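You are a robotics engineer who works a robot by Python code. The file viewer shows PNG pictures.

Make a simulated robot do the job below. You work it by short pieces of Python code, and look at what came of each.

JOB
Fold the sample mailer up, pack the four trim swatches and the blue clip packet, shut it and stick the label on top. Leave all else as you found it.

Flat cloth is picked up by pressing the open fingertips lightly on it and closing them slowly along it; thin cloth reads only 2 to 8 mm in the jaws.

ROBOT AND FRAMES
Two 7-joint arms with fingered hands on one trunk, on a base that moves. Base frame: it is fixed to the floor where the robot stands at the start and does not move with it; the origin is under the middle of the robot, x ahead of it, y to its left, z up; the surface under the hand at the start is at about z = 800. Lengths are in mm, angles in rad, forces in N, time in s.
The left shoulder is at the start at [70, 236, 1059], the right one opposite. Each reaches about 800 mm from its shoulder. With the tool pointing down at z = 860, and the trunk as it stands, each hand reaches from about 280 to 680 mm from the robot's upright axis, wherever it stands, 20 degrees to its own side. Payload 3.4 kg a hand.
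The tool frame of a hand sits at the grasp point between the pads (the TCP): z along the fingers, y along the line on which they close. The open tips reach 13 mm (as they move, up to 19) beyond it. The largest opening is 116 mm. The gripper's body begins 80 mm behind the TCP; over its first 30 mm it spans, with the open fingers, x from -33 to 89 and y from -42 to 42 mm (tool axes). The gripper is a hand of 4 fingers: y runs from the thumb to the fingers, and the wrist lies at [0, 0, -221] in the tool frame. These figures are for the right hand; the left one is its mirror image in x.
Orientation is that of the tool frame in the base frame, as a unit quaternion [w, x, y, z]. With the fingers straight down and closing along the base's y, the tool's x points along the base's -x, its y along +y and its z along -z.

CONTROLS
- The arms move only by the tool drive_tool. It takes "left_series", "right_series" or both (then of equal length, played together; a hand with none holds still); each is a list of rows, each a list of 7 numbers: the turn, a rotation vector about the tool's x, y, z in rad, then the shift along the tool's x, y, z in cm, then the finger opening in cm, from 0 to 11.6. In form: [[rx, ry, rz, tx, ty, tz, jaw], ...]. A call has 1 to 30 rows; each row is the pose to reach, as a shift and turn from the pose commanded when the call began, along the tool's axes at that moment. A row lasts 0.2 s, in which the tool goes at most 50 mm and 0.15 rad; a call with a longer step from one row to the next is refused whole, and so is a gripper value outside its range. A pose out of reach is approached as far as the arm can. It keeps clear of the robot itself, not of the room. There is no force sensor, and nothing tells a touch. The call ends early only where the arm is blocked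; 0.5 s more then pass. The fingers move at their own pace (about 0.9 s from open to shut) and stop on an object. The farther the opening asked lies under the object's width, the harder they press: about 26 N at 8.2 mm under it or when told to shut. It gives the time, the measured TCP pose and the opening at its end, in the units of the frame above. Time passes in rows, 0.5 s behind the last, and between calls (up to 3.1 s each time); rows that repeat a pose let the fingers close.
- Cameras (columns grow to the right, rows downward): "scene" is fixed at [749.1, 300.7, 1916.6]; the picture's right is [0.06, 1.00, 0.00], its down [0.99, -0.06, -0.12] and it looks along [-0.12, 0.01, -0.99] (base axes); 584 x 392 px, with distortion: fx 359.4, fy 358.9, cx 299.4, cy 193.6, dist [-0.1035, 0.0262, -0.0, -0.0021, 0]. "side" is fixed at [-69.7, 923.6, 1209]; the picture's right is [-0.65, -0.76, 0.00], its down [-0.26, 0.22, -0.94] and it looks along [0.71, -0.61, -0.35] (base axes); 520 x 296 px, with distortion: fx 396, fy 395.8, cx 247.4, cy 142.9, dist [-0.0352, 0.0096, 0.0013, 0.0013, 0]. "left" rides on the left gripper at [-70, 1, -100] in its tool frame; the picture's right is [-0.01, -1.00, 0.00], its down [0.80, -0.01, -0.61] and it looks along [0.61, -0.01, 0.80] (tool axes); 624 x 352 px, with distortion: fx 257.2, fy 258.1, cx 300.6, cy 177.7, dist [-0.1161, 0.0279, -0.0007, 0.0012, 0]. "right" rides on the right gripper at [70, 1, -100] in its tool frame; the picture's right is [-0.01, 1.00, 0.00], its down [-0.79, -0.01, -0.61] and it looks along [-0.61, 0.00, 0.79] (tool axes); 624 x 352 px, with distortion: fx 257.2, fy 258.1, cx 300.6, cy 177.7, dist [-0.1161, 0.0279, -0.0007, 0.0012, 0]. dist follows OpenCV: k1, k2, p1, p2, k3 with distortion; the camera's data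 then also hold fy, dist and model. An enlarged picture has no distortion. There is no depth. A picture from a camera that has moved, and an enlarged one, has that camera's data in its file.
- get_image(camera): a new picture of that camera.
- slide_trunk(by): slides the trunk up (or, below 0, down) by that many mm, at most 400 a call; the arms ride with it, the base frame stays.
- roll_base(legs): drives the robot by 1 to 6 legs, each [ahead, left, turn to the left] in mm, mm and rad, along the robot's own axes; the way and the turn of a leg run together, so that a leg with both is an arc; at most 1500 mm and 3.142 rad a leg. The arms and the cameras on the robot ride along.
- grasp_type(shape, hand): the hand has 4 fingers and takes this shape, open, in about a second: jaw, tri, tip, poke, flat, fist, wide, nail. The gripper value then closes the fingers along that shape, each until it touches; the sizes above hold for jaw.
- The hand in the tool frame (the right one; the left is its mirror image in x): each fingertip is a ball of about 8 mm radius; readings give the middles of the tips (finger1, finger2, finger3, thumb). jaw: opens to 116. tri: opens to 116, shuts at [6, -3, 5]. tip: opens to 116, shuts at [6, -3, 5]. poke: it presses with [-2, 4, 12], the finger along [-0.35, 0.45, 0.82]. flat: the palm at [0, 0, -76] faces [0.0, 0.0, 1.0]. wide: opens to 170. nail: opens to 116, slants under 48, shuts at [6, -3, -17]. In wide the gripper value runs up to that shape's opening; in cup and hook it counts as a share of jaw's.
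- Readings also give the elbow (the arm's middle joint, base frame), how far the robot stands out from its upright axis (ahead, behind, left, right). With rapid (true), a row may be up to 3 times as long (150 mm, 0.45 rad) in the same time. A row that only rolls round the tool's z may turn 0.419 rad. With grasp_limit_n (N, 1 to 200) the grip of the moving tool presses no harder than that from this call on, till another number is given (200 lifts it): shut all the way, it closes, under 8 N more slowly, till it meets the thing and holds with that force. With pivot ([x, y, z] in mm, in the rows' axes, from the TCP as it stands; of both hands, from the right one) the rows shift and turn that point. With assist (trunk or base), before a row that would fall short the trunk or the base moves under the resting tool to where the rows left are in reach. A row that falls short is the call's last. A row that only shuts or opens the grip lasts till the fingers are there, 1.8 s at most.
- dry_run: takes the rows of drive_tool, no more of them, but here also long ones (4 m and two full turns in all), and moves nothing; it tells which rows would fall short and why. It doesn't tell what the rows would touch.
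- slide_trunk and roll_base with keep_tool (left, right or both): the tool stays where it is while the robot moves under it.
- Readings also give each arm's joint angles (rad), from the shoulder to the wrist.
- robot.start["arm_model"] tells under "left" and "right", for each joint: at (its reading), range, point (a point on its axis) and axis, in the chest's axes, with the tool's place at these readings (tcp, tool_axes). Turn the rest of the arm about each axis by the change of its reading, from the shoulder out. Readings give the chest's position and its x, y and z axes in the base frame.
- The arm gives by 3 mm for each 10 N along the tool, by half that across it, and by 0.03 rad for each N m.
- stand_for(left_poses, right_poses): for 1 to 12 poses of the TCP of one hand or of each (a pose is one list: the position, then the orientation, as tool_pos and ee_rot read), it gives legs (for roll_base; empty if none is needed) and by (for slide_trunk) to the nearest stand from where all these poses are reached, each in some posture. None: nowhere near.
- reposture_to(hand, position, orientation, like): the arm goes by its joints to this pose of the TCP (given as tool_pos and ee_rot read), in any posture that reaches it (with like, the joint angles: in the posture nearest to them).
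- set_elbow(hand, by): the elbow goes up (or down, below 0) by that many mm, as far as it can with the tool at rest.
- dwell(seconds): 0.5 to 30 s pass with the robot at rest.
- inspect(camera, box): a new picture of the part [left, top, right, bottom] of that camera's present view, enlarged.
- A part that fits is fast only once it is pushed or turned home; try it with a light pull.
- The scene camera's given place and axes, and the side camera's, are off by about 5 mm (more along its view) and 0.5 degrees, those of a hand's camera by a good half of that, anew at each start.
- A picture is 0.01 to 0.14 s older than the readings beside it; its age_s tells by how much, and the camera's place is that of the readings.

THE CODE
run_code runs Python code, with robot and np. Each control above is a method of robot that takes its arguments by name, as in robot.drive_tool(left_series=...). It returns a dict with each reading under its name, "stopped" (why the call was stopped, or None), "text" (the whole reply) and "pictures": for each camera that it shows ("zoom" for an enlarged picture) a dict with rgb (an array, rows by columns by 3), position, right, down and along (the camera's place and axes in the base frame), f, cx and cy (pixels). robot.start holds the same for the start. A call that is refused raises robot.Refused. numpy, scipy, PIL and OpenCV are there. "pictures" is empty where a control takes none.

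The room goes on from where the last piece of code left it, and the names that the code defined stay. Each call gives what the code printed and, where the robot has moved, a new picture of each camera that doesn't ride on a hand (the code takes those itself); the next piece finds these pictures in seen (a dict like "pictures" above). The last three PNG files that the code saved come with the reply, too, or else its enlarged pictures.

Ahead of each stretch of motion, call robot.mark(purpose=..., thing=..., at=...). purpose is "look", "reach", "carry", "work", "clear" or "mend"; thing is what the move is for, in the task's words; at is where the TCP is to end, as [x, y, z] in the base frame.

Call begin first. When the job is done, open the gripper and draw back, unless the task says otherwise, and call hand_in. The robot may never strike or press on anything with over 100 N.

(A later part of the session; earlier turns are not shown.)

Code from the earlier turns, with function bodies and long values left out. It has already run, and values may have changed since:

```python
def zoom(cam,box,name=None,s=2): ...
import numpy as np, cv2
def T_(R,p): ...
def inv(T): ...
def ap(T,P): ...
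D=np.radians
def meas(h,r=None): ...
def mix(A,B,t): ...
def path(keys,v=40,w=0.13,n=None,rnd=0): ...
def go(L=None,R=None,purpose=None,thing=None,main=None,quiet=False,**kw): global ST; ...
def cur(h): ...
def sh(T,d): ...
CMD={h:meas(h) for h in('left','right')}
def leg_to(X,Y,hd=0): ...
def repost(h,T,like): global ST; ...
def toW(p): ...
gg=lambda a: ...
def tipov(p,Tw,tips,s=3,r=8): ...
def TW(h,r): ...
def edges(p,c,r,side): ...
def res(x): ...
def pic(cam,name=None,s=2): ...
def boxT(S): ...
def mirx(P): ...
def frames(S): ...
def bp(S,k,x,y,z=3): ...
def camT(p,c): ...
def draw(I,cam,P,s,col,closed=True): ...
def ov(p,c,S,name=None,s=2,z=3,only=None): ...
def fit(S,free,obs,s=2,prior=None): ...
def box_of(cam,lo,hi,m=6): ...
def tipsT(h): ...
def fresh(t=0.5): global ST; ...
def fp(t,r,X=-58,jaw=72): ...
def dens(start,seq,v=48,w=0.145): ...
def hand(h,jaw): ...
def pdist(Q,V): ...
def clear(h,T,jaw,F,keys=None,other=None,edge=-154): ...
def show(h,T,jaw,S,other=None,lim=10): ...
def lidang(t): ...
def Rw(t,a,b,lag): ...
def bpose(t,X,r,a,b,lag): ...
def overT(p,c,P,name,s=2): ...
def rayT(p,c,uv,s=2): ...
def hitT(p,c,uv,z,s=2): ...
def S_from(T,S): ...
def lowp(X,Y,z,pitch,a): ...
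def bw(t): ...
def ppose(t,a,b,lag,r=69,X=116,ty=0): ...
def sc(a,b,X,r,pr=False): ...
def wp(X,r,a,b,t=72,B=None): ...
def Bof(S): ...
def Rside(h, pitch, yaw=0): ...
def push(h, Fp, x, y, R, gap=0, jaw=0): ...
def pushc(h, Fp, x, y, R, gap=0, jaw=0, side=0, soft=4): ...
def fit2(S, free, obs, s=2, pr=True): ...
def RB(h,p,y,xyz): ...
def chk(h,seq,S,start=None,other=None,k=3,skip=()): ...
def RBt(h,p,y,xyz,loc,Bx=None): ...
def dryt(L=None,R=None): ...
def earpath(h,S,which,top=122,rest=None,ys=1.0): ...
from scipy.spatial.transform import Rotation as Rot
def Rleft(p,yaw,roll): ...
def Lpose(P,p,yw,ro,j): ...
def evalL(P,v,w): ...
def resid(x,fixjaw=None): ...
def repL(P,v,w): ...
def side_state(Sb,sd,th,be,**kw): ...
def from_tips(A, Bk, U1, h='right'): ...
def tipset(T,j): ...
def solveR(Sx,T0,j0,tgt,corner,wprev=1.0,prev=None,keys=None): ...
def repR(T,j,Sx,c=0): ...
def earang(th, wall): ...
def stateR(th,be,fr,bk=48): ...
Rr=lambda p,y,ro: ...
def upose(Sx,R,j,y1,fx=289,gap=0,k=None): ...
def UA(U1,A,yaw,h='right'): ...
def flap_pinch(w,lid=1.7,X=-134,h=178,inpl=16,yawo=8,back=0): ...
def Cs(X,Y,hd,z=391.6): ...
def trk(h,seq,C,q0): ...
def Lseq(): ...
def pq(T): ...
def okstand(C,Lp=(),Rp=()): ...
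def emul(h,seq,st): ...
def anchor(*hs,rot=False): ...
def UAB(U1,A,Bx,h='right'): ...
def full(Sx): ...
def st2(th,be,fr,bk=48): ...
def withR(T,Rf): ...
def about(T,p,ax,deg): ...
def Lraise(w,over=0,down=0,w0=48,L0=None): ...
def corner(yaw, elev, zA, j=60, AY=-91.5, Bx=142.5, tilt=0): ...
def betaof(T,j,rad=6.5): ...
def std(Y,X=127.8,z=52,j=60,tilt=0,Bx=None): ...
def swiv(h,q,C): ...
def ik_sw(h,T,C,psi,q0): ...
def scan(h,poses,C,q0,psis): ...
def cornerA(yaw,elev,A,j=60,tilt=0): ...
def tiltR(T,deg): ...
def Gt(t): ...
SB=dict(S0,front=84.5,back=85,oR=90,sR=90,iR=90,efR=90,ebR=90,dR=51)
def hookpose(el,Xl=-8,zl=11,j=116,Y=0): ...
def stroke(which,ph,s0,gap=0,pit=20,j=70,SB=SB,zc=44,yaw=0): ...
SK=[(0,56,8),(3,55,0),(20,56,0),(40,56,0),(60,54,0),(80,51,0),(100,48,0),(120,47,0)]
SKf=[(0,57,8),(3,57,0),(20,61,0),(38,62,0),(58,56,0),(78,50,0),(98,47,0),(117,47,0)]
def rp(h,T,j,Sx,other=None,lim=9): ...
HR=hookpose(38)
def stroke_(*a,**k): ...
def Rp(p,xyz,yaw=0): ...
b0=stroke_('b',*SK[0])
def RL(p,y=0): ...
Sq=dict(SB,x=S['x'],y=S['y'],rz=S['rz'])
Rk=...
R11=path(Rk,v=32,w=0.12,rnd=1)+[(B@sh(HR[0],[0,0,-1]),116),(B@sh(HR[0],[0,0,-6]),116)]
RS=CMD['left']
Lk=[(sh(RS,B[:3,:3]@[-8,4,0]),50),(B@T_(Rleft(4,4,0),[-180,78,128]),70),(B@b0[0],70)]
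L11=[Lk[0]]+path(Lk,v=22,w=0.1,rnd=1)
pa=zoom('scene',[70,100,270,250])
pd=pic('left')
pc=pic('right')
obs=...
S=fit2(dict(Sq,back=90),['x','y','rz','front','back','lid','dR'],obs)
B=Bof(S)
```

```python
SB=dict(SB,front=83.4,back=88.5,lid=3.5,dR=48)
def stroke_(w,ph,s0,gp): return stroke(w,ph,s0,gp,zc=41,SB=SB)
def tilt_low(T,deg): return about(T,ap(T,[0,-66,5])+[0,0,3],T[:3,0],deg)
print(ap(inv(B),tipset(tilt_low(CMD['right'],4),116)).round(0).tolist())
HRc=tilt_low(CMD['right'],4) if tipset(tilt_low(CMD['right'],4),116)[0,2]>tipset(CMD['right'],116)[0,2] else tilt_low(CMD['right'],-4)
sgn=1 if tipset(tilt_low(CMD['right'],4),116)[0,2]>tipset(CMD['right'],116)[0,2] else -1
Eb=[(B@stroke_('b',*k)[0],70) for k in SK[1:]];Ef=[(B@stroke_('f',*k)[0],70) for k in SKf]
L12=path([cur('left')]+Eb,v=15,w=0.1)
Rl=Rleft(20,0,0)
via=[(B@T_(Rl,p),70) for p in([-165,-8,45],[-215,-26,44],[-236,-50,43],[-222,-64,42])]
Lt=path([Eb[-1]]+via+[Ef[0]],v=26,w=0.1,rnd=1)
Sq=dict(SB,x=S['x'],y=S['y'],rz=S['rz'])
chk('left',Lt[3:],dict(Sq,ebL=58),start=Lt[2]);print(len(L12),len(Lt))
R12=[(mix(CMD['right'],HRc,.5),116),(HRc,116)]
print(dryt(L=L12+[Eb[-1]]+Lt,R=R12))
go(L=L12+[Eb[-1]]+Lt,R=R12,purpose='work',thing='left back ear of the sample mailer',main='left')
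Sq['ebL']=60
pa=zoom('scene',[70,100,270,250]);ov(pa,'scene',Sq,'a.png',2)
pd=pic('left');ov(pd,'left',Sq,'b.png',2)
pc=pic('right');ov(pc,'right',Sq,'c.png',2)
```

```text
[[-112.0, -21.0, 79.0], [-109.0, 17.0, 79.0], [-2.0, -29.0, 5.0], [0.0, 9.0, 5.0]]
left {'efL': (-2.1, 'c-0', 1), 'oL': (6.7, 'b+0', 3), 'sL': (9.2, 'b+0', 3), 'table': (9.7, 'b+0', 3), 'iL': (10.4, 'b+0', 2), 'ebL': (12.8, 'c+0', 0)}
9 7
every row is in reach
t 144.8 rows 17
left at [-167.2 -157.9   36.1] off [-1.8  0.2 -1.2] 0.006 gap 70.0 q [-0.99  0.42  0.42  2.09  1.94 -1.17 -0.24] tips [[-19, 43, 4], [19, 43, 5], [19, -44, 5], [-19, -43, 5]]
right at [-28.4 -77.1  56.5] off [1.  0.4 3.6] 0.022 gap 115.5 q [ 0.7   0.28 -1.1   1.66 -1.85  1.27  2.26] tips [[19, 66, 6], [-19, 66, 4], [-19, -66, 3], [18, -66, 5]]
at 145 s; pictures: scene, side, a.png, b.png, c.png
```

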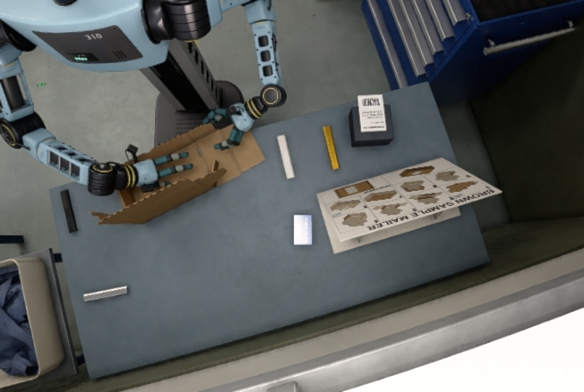

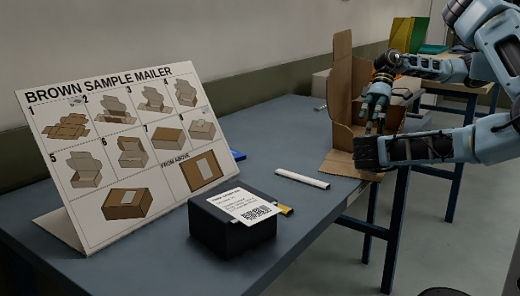

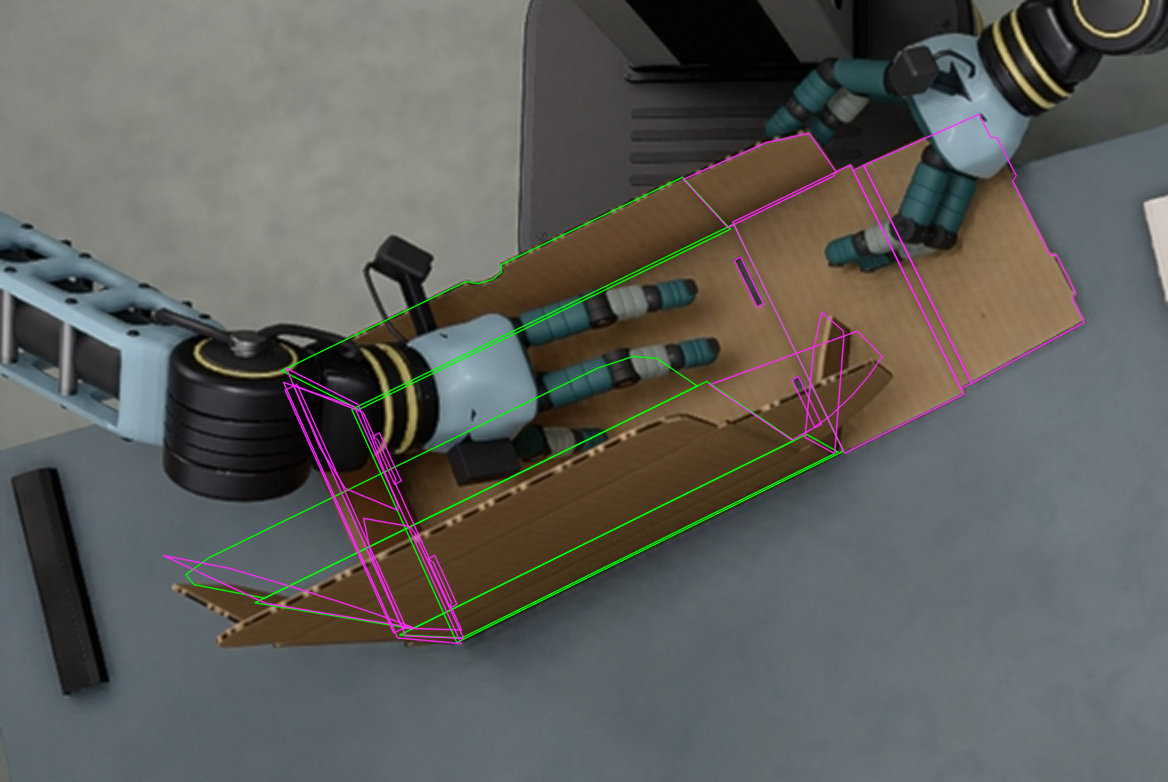

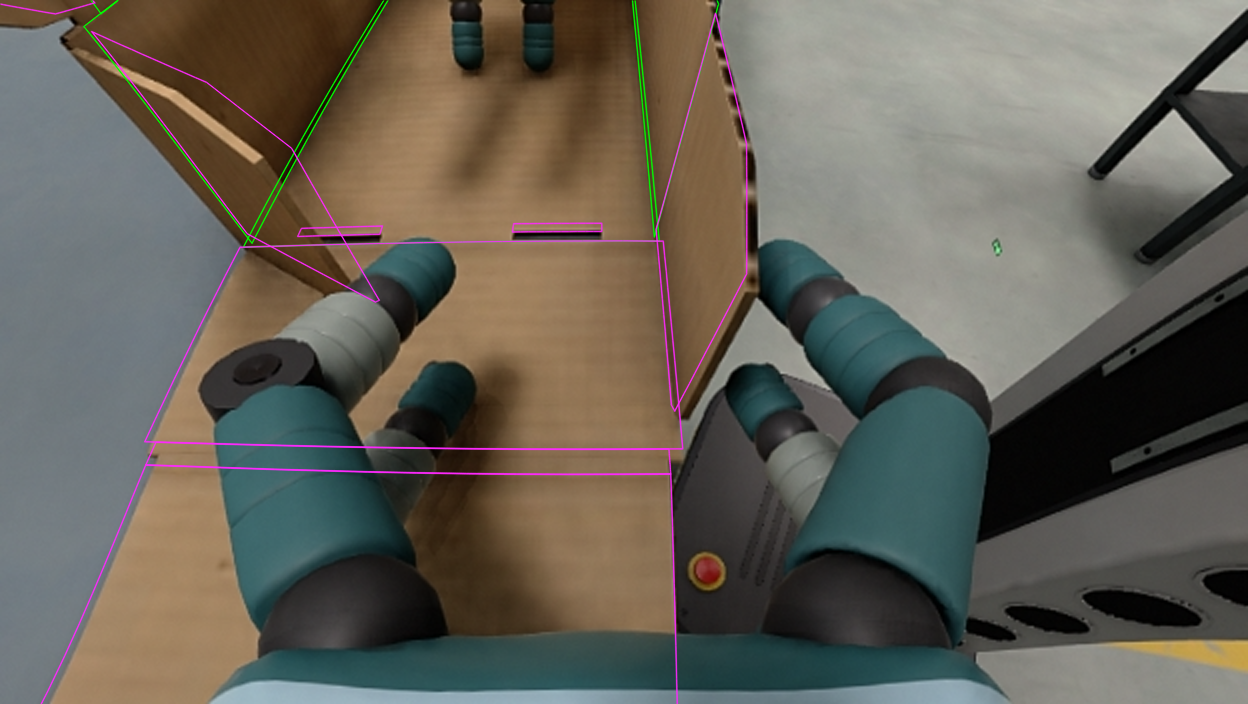

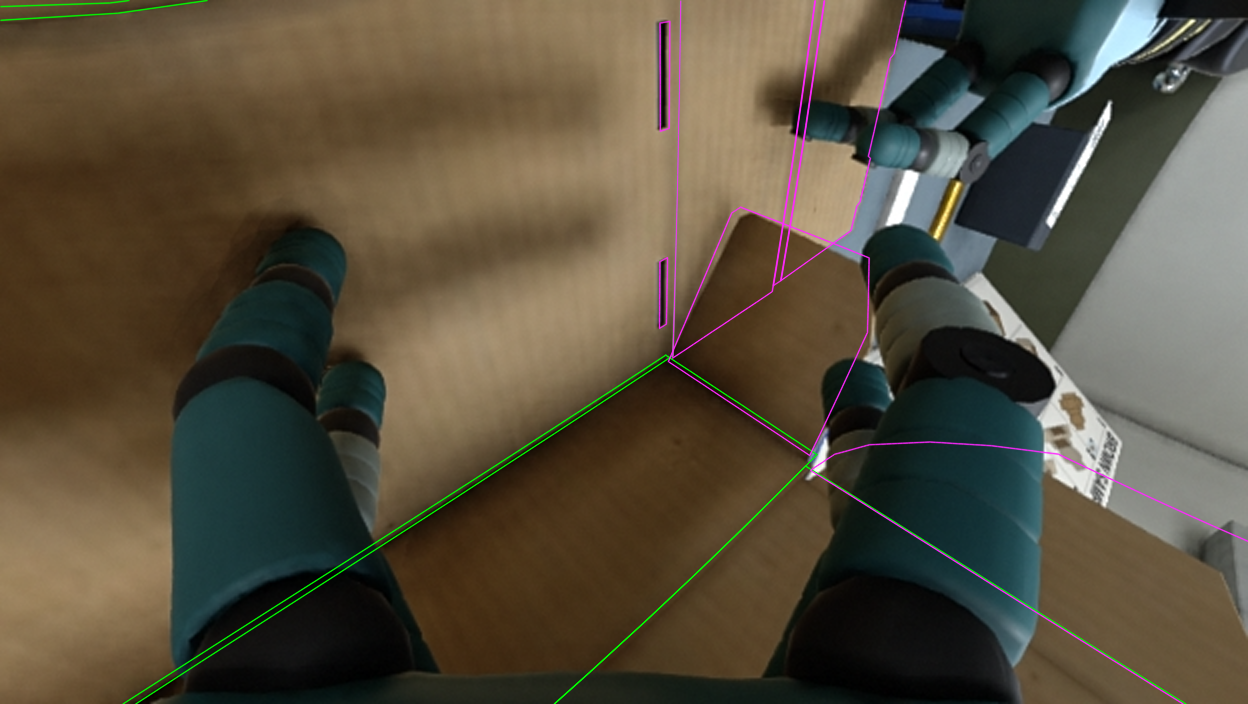

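```python
SB=dict(SB,back=84.5,lid=3)
SKf=[(3,57,0),(20,62,0),(38,63,0),(58,57,0),(78,50,0),(98,47,0),(119,47,0)]
Ef=[(B@stroke_('f',*k)[0],70) for k in SKf]
for k in SKf[1:]: print(k[0],end=' ');rp('left',*stroke_('f',*k),dict(SB,efL=k[0],ebL=max(58,k[0])))
L13=path([cur('left')]+Ef,v=15,w=0.1)
Hk=[(tilt_low(CMD['right'],-sgn*a),116) for a in(4,9,14,19,23)]
print(ap(inv(B),tipset(*Hk[-1])).round(0).tolist())
R13=[cur('right')]*(len(L13)-1)+Hk
print(dryt(L=L13,R=R13))
go(L=L13,R=R13,purpose='work',thing='left ears of the sample mailer',main='left')
Sq=dict(SB,x=S['x'],y=S['y'],rz=S['rz'],efL=119,ebL=119)
pa=zoom('scene',[130,115,250,200]);ov(pa,'scene',Sq,'a.png',2)
pd=pic('left');ov(pd,'left',Sq,'b.png',2)
pc=pic('right');ov(pc,'right',Sq,'c.png',2)
print(ap(inv(B),tipsT('right')).round(1))
```

```text
20 [-200.  -31.   41.] {'efL': (-2, 'c-0')}
38 [-193.  -12.   43.] {'efL': (-2, 'c-0'), 'ebL': (7, 'c+0')}
58 [-176.   -1.   44.] {'efL': (-2, 'c-0'), 'ebL': (-2, 'c+0')}
78 [-157.    2.   45.] {'efL': (-2, 'c-0'), 'ebL': (0, 'c+0')}
98 [-140.    3.   45.] {'efL': (-2, 'c-0'), 'ebL': (-2, 'c+0')}
119 [-123.   -0.   44.] {'efL': (-1, 'c-0'), 'ebL': (-2, 'c+0')}
[[-126.0, -20.0, 48.0], [-123.0, 18.0, 48.0], [-2.0, -29.0, 5.0], [1.0, 9.0, 5.0]]
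every row is in reach
t 147.9 rows 13
left at [-107.3  -84.5   42.9] off [-2.2  0.6 -1.4] 0.007 gap 70.4 q [-0.69  0.53  0.2   2.06  1.81 -1.02  0.01] tips [[-19, 43, 4], [19, 43, 5], [19, -44, 5], [-17, -43, 5]]
right at [-42.5 -79.7  34.6] off [ 0.7 -0.6  3.1] 0.01 gap 115.4 q [ 0.86  0.09 -1.3   1.58 -2.1   1.46  2.52] tips [[19, 66, 6], [-19, 66, 4], [-19, -66, 3], [19, -68, 4]]
[[-125.4  -20.8   50.3]
 [-122.9   16.5   51.7]
 [   2.3    8.1   10.5]
 [   1.6  -30.     9.2]]
at 148 s; pictures: scene, side, a.png, b.png, c.png
```

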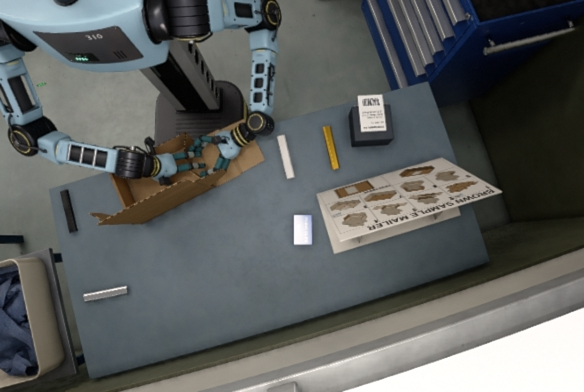

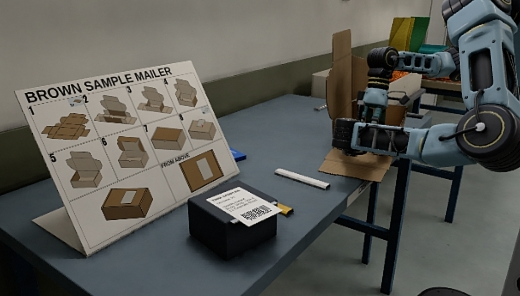

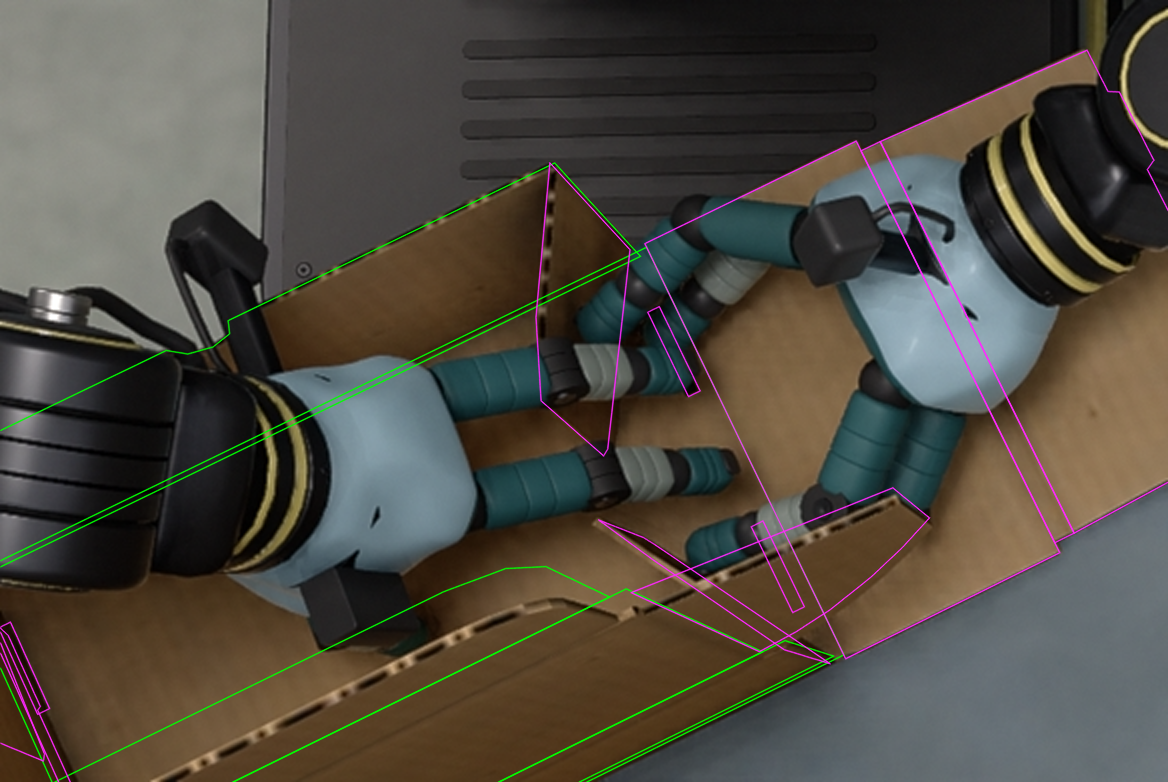

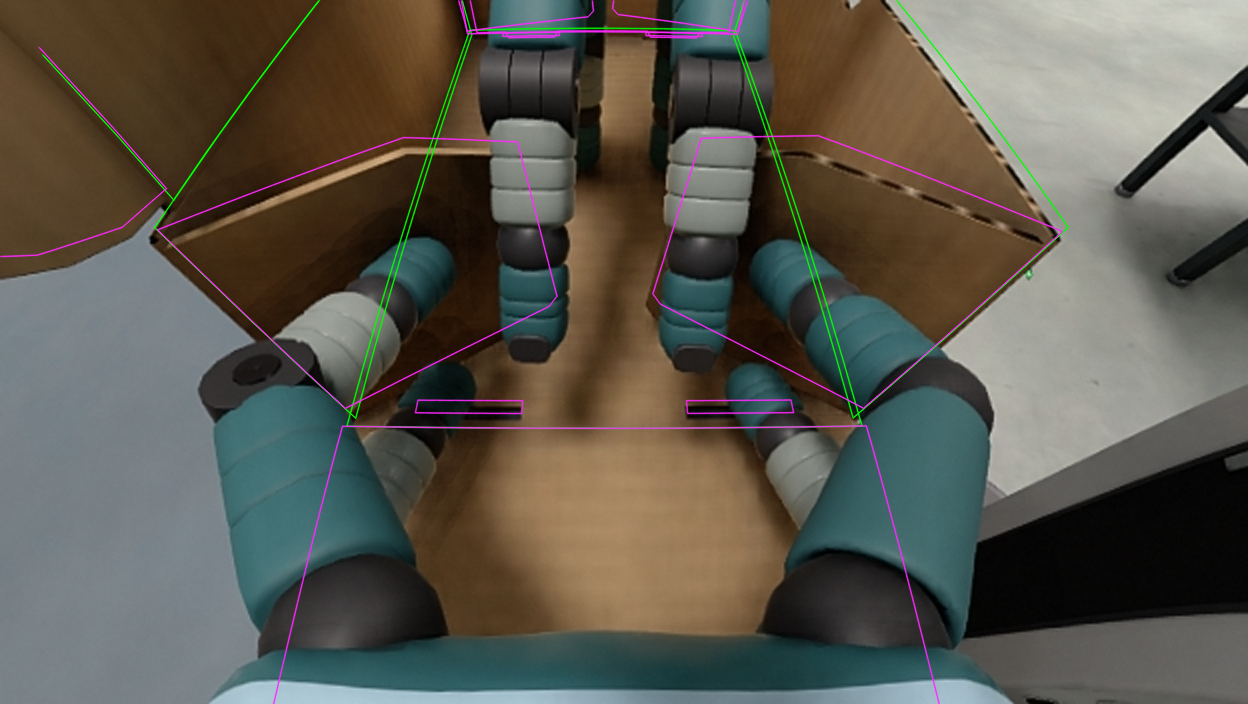

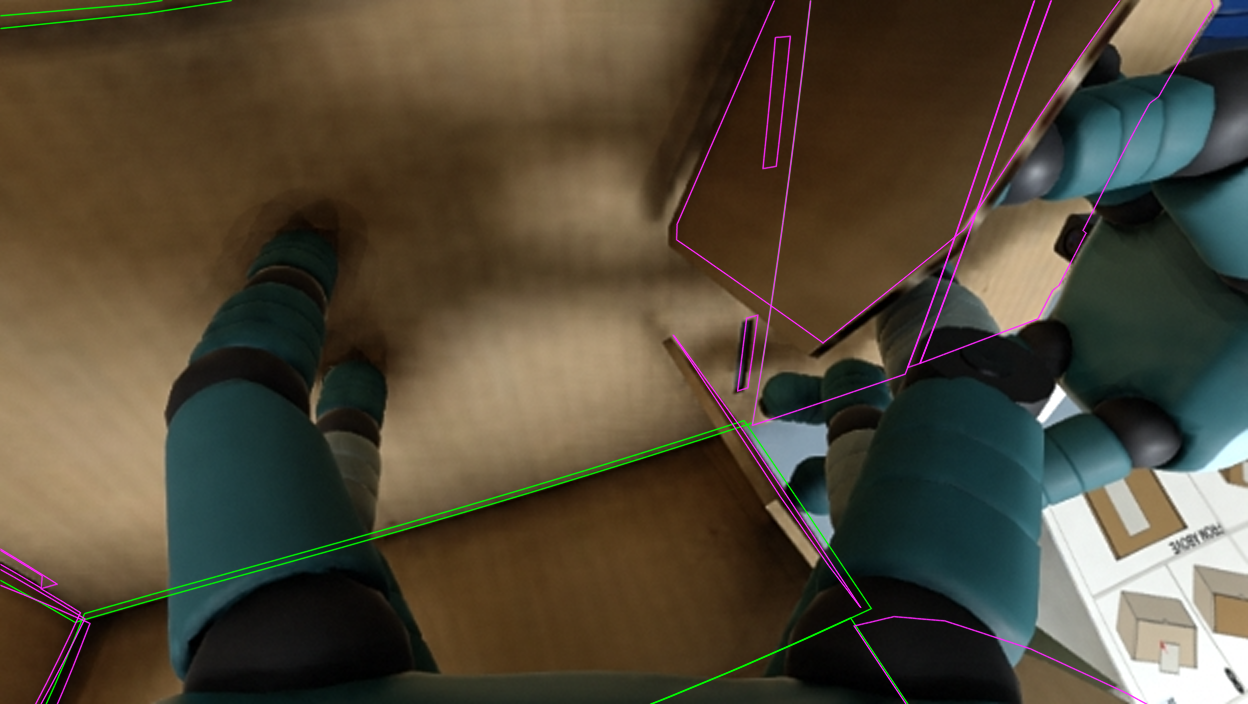

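```python
def uposeL(Sx,R,j,y2,fx=289,gap=0,k=None):
    # upper tips of the left hand on the inner wall's outer face; y2 is the flat y of the back tip
    F=frames(Sx)['iL'];tp=np.array([[-19,j/2+8,5],[19,j/2+8,5]]);u=tp@R.T@F[:3,:3]
    if k is None: k=int(np.argmax(u[:,2]))
    off=np.array([-fx,y2,-7.5-gap])-np.array([u[k,0],u[1,1],u[k,2]])
    return T_(R,ap(F,off)),j
def stL(th,be,e=116): return dict(SB,oL=th,sL=min(be,90),iL=be-min(be,90),efL=e,ebL=e)
RLr=lambda p,y,ro: Rside('left',p,y)@Rot.from_rotvec([0,0,D(ro)]).as_matrix()
print(RLr(10,0,8).round(2))
LA=[]
for th,R,y2,fx,gap,k in((0,RLr(12,5,0),-58,322,3,1),(0,RLr(12,5,0),-58,297,5,1),(3,RLr(11,5,0),-58,293,1,1),(12,RLr(11,5,3),-57,291,1,1),(23,RLr(11,4,6),-50,290,1,1),(34,RLr(12,2,4),-30,289,0,1),(46,RLr(14,0,0),-12,288,0,None),(58,RLr(17,0,0),-3,286,0,None),(69,RLr(20,0,0),0,284,0,None)):
    T,j=uposeL(stL(th,0),R,0,y2,fx,gap,k);LA.append((B@T,j));print(th,tipset(T,0)[:2].round(0).tolist(),end=' ');rp('left',T,j,stL(th,0),lim=5)
Pre=LA[0][0];T0=cur('left')[0]
def viaL(t,p,j): return (T_(mix(T0,Pre,t)[:3,:3],ap(B,p)),j)
Lk=[cur('left'),viaL(0.02,[-175,-2,48],70),viaL(0.3,[-255,-30,66],40),viaL(0.75,[-322,-72,52],6),viaL(1,[-334,-80,8],0),LA[0]]
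L14=path(Lk,v=36,w=0.14,rnd=1);L15=path(LA,v=24,w=0.1)
chk('left',L14,full(stL(0,0)),other=('right',CMD['right'],116));print(len(L14),len(L15),dryt(L=L14+L15))
print([round(float(clear('left',T,0,frames(full(stL(0,0))))[0]['table'].min())) for T,_ in LA[:6]])
```

```text
[[ 0.02  0.17  0.98]
 [ 0.99 -0.14  0.  ]
 [ 0.14  0.98 -0.17]]
0 [[-322.0, -58.0, -10.0], [-319.0, -96.0, -10.0]] [-327.  -77.  -17.] {'table': (-58, 'c-5')}
0 [[-297.0, -58.0, -12.0], [-294.0, -96.0, -12.0]] [-302.  -77.  -19.] {'iL': (-4, 'b+1'), 'table': (-60, 'c-5')}
3 [[-293.0, -58.0, -0.0], [-290.0, -96.0, -0.0]] [-298.  -77.   -7.] {'iL': (-7, 'b+1'), 'table': (-49, 'c-5')}
12 [[-290.0, -57.0, 25.0], [-287.0, -95.0, 23.0]] [-295.  -76.   17.] {'iL': (-6, 'b+1'), 'table': (-26, 'c-5')}
23 [[-281.0, -50.0, 54.0], [-279.0, -88.0, 50.0]] [-287.  -68.   45.] {'iL': (-5, 'b+2'), 'table': (2, 'c-5')}
34 [[-267.0, -30.0, 82.0], [-266.0, -68.0, 80.0]] [-273.  -49.   74.] {'iL': (-3, 'b+2')}
46 [[-247.0, -12.0, 108.0], [-247.0, -50.0, 108.0]] [-253.  -31.  101.] {'iL': (-1, 'c+1')}
58 [[-221.0, -3.0, 128.0], [-221.0, -41.0, 128.0]] [-228.  -22.  122.] {'iL': (-1, 'c+0')}
69 [[-195.0, 0.0, 141.0], [-195.0, -38.0, 141.0]] [-202.  -19.  135.] {'iL': (0, 'c+0')}
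left {'efL': (5.6, 'c-0', 0), 'ebL': (5.7, 'c+0', 0), 'other': (7.6, 'c-0', 0), 'iL': (9.2, 'b+0', 13), 'oL': (14.3, 'b-0', 0), 'base': (14.7, 'b-0', 0)}
14 10 every row is in reach
[17, 12, 12, 12, 14, 35]
at 148 s; pictures: scene, side
```

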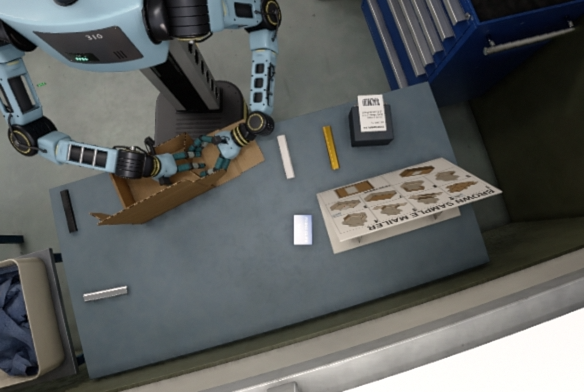

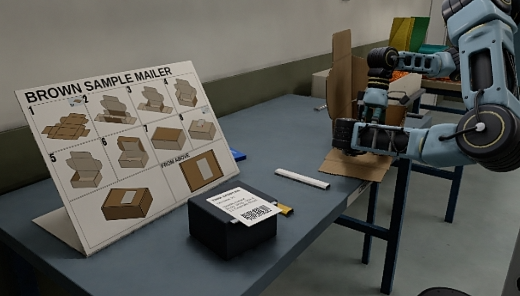

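```python
z1=zoom('scene',[70,100,270,250],'a.png',2)
p=pic('side','b.png',2)
p=pic('left','c.png',2)
print(dryt(L=L14+L15))
for T,j in L14+L15: print((inv(B)@T)[:3,3].round(0),j)
```

```text
every row is in reach
[-156.   -2.   47.] 70.0
[-184.   -7.   51.] 66.0034956174913
[-210.  -14.   56.] 56.99668420004073
[-233.  -23.   61.] 47.989872782590155
[-253.  -31.   64.] 39.28286994045399
[-269.  -39.   63.] 32.931399963111076
[-281.  -47.   60.] 26.579929985768153
[-294.  -54.   58.] 20.22846000842523
[-306.  -62.   55.] 13.876990031082311
[-317.  -69.   50.] 7.525520053739392
[-325.  -74.   40.] 4.467051200737702
[-329.  -77.   26.] 2.4495254432287767
[-331.  -78.    8.] 0.4319996857198478
[-327.  -77.  -17.] 0.0
[-304.  -77.  -19.] 0.0
[-297.  -77.    1.] 0.0
[-293.  -74.   24.] 0.0
[-287.  -69.   45.] 0.0
[-279.  -56.   63.] 0.0
[-269.  -45.   80.] 0.0
[-257.  -34.   97.] 0.0
[-241.  -26.  111.] 0.0
[-222.  -21.  124.] 0.0
[-202.  -19.  135.] 0.0
at 148 s; pictures: scene, side, a.png, b.png, c.png
```

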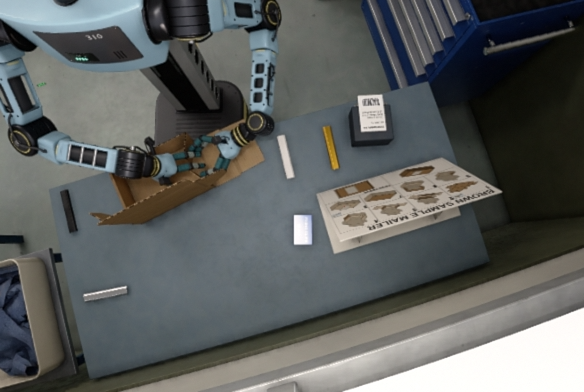

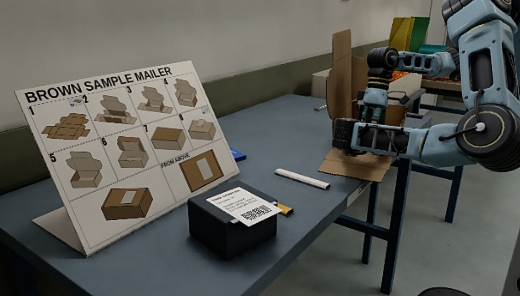

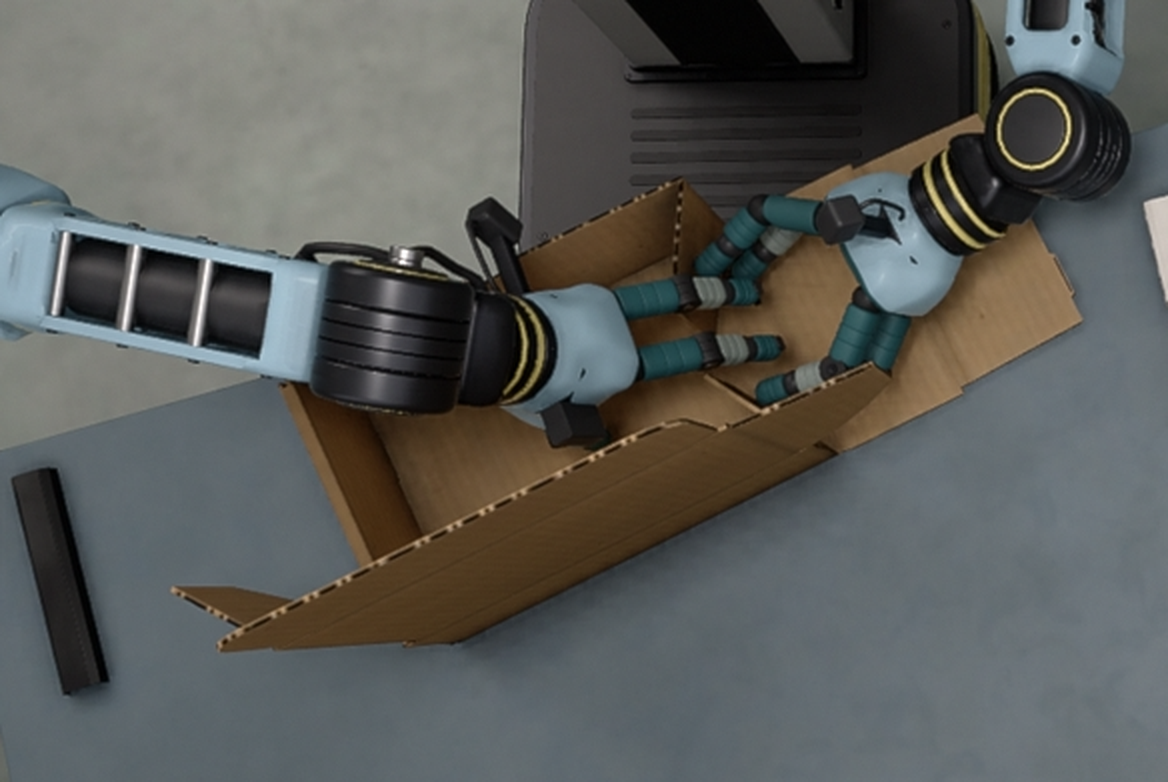

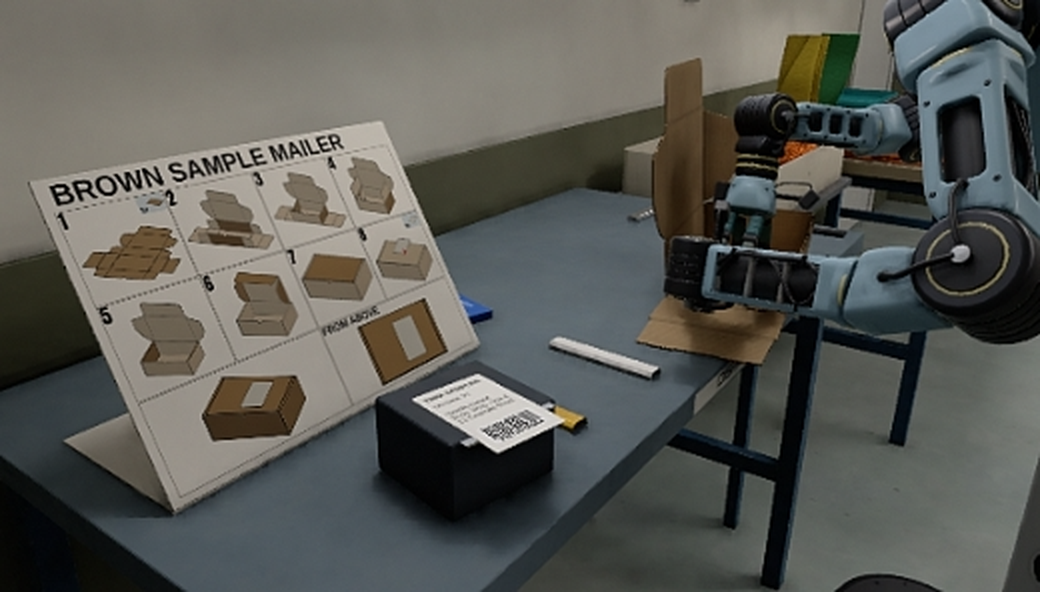

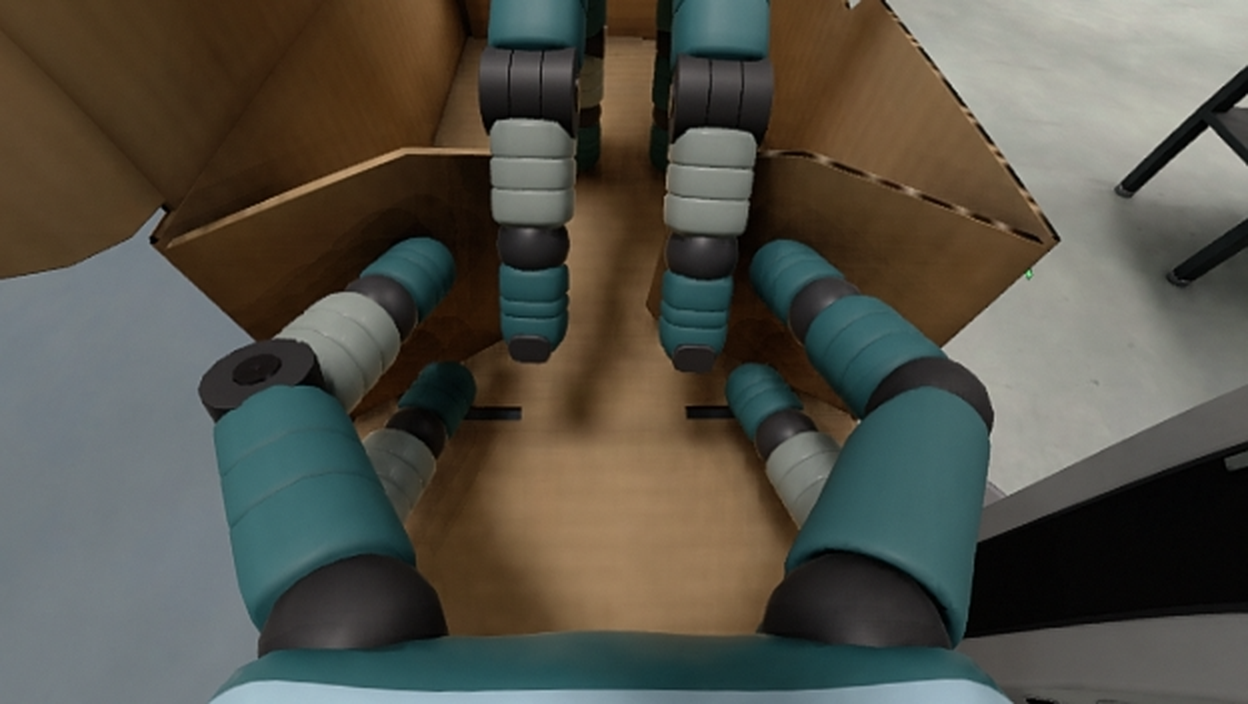

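```python
go(L=L14+L15, purpose='work', thing='left side wall of the mailer')
z1=zoom('scene',[70,100,270,250],'a.png',2)
p=pic('right','b.png',2)
p2=pic('left','c.png',2)
print(ap(inv(B),tipsT('left')).round(0)); print(ap(inv(B),tipsT('right')).round(0))
```

```text
t 153.4 rows 24
left at [-179.2 -118.5  131.5] off [ 0.1 -0.1 -3.3] 0.01 gap 0.0 q [-0.78  0.27  0.69  2.29  1.85 -1.48 -1.4 ] tips [[-19, 7, 4], [19, 5, 4], [19, -5, 4], [-17, -4, 4]]
right at [-43.  -79.9  34.6] off [ 0.2 -0.8  3.1] 0.013 gap 114.4 q [ 0.86  0.09 -1.3   1.58 -2.11  1.46  2.53] tips [[19, 66, 6], [-18, 66, 4], [-18, -66, 5], [19, -66, 4]]
[[-196.  -38.  137.]
 [-196.   -0.  135.]
 [-200.   -0.  126.]
 [-199.  -36.  127.]]
[[-126.  -21.   50.]
 [-123.   16.   51.]
 [   2.    8.   10.]
 [  -2.  -30.   10.]]
at 153 s; pictures: scene, side, a.png, b.png, c.png
```

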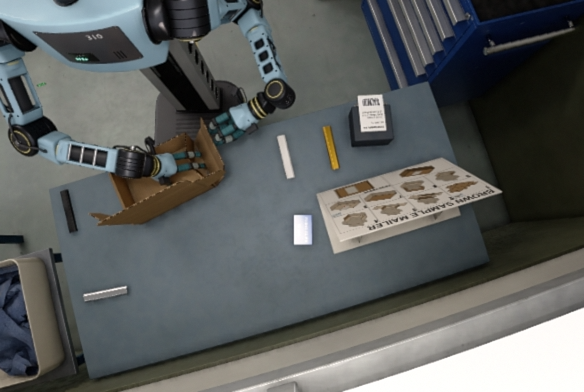

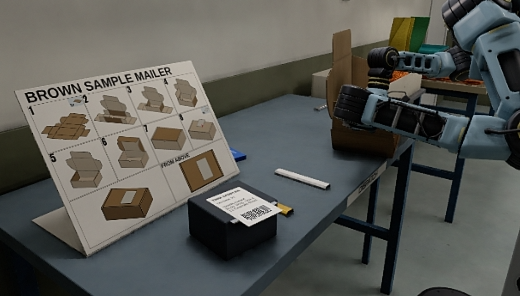

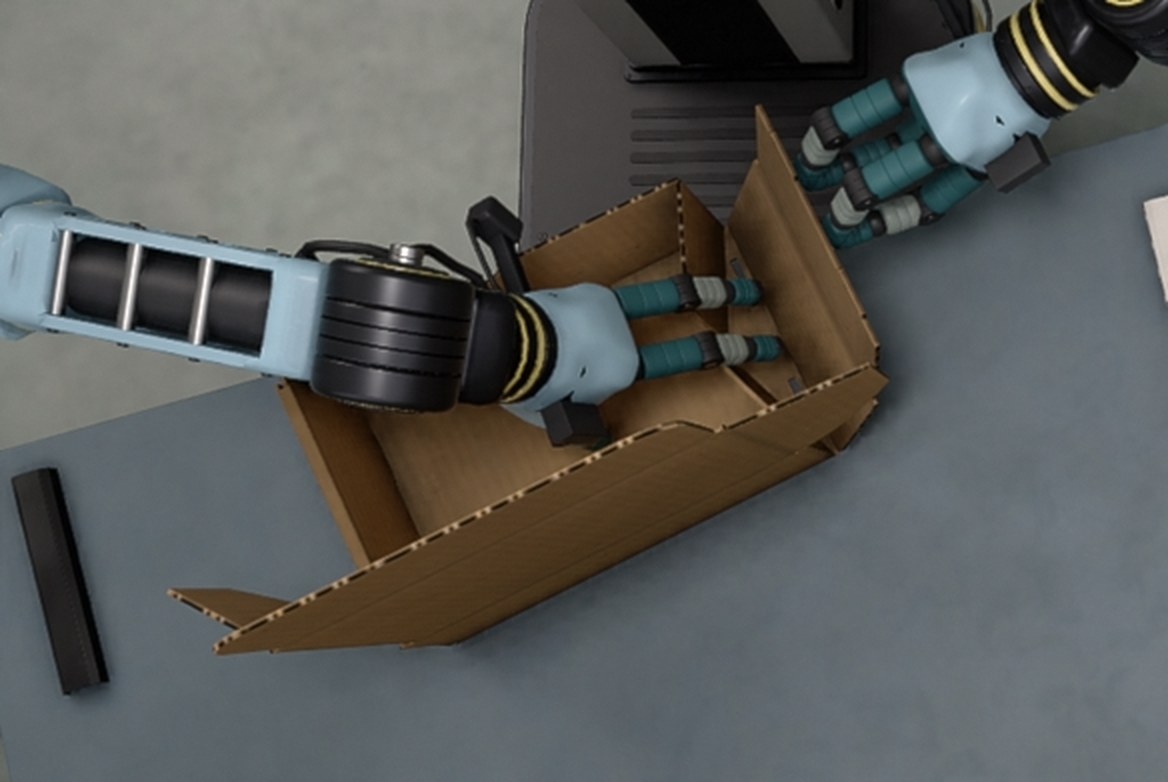

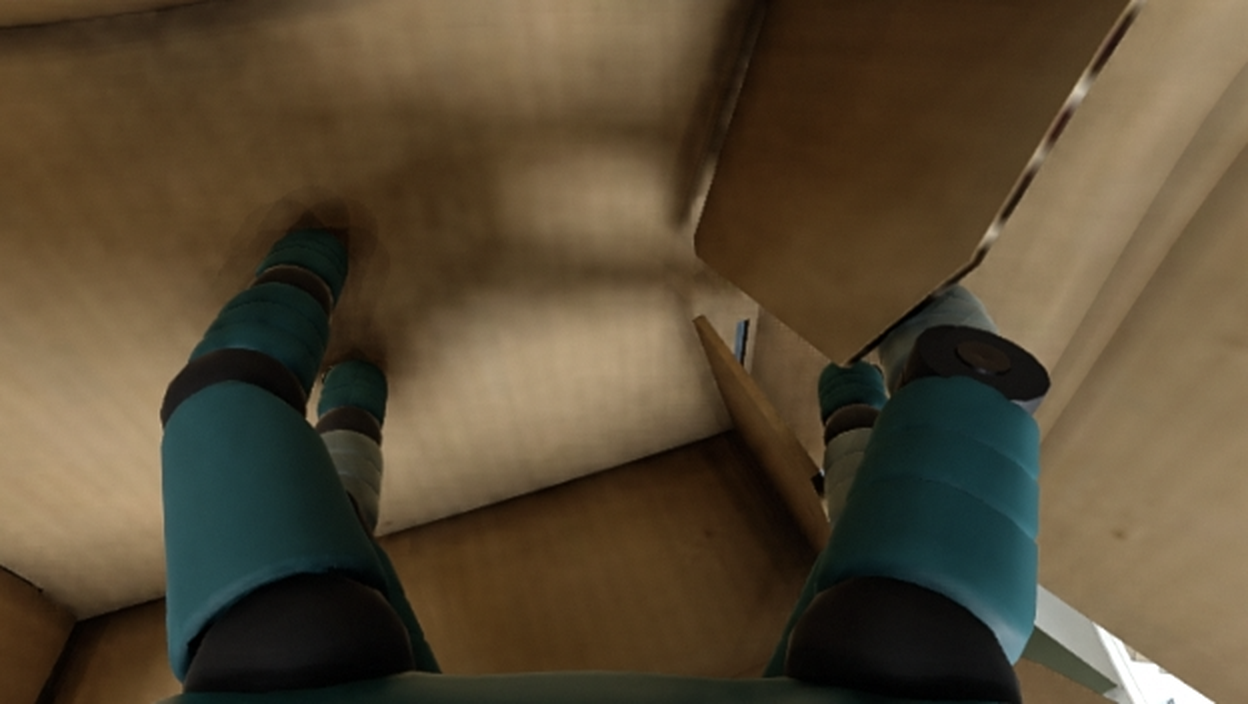

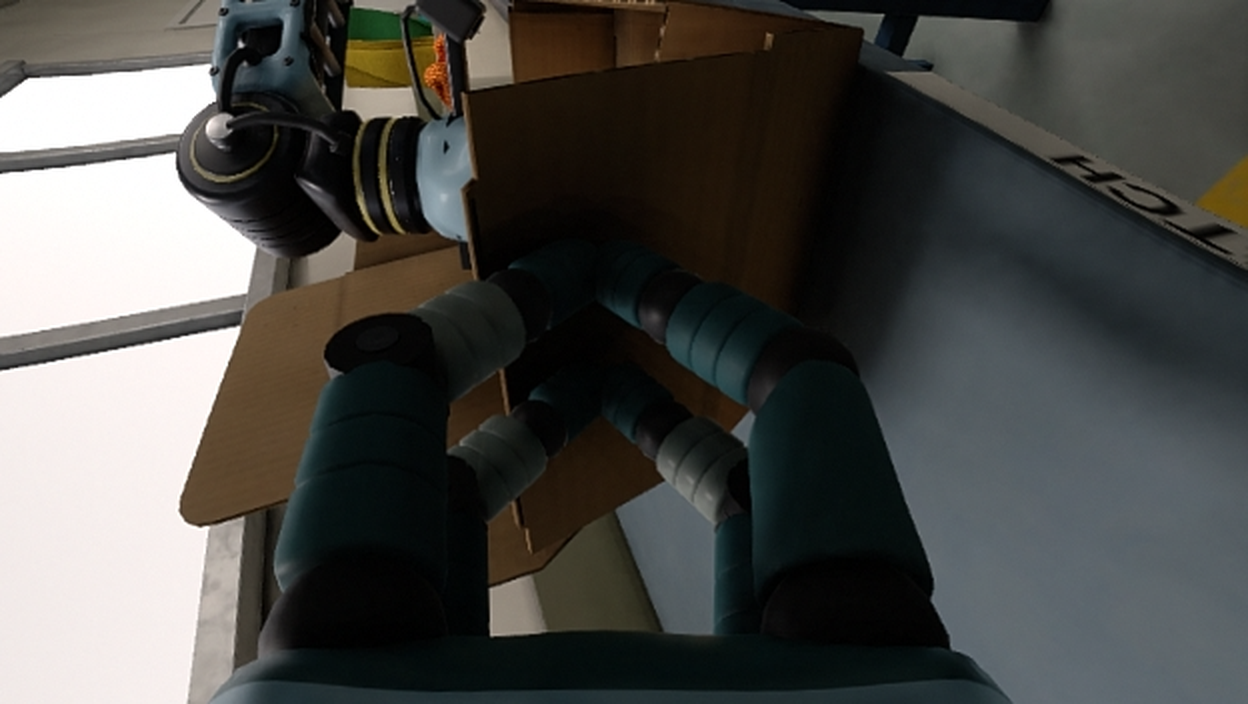

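```python
Sx=full(stL(66,3,110))
ov(z1,'zoom',Sx,'a.png',2)
ov(p2,'left',Sx,'b.png',2)
ov(p,'right',Sx,'c.png',2)
```

```text
Traceback (most recent call last):
  File "code144", line 3, in <module>
    ov(z1,'zoom',Sx,'a.png',2)
    ~~^^^^^^^^^^^^^^^^^^^^^^^^
KeyError: 'zoom'
at 153 s; pictures: none, as the robot has not moved
```

```python
ov(z1,'scene',Sx,'a.png',2)
ov(p2,'left',Sx,'b.png',2)
ov(p,'right',Sx,'c.png',2)
```

```text
at 153 s; pictures: a.png, b.png, c.png
```

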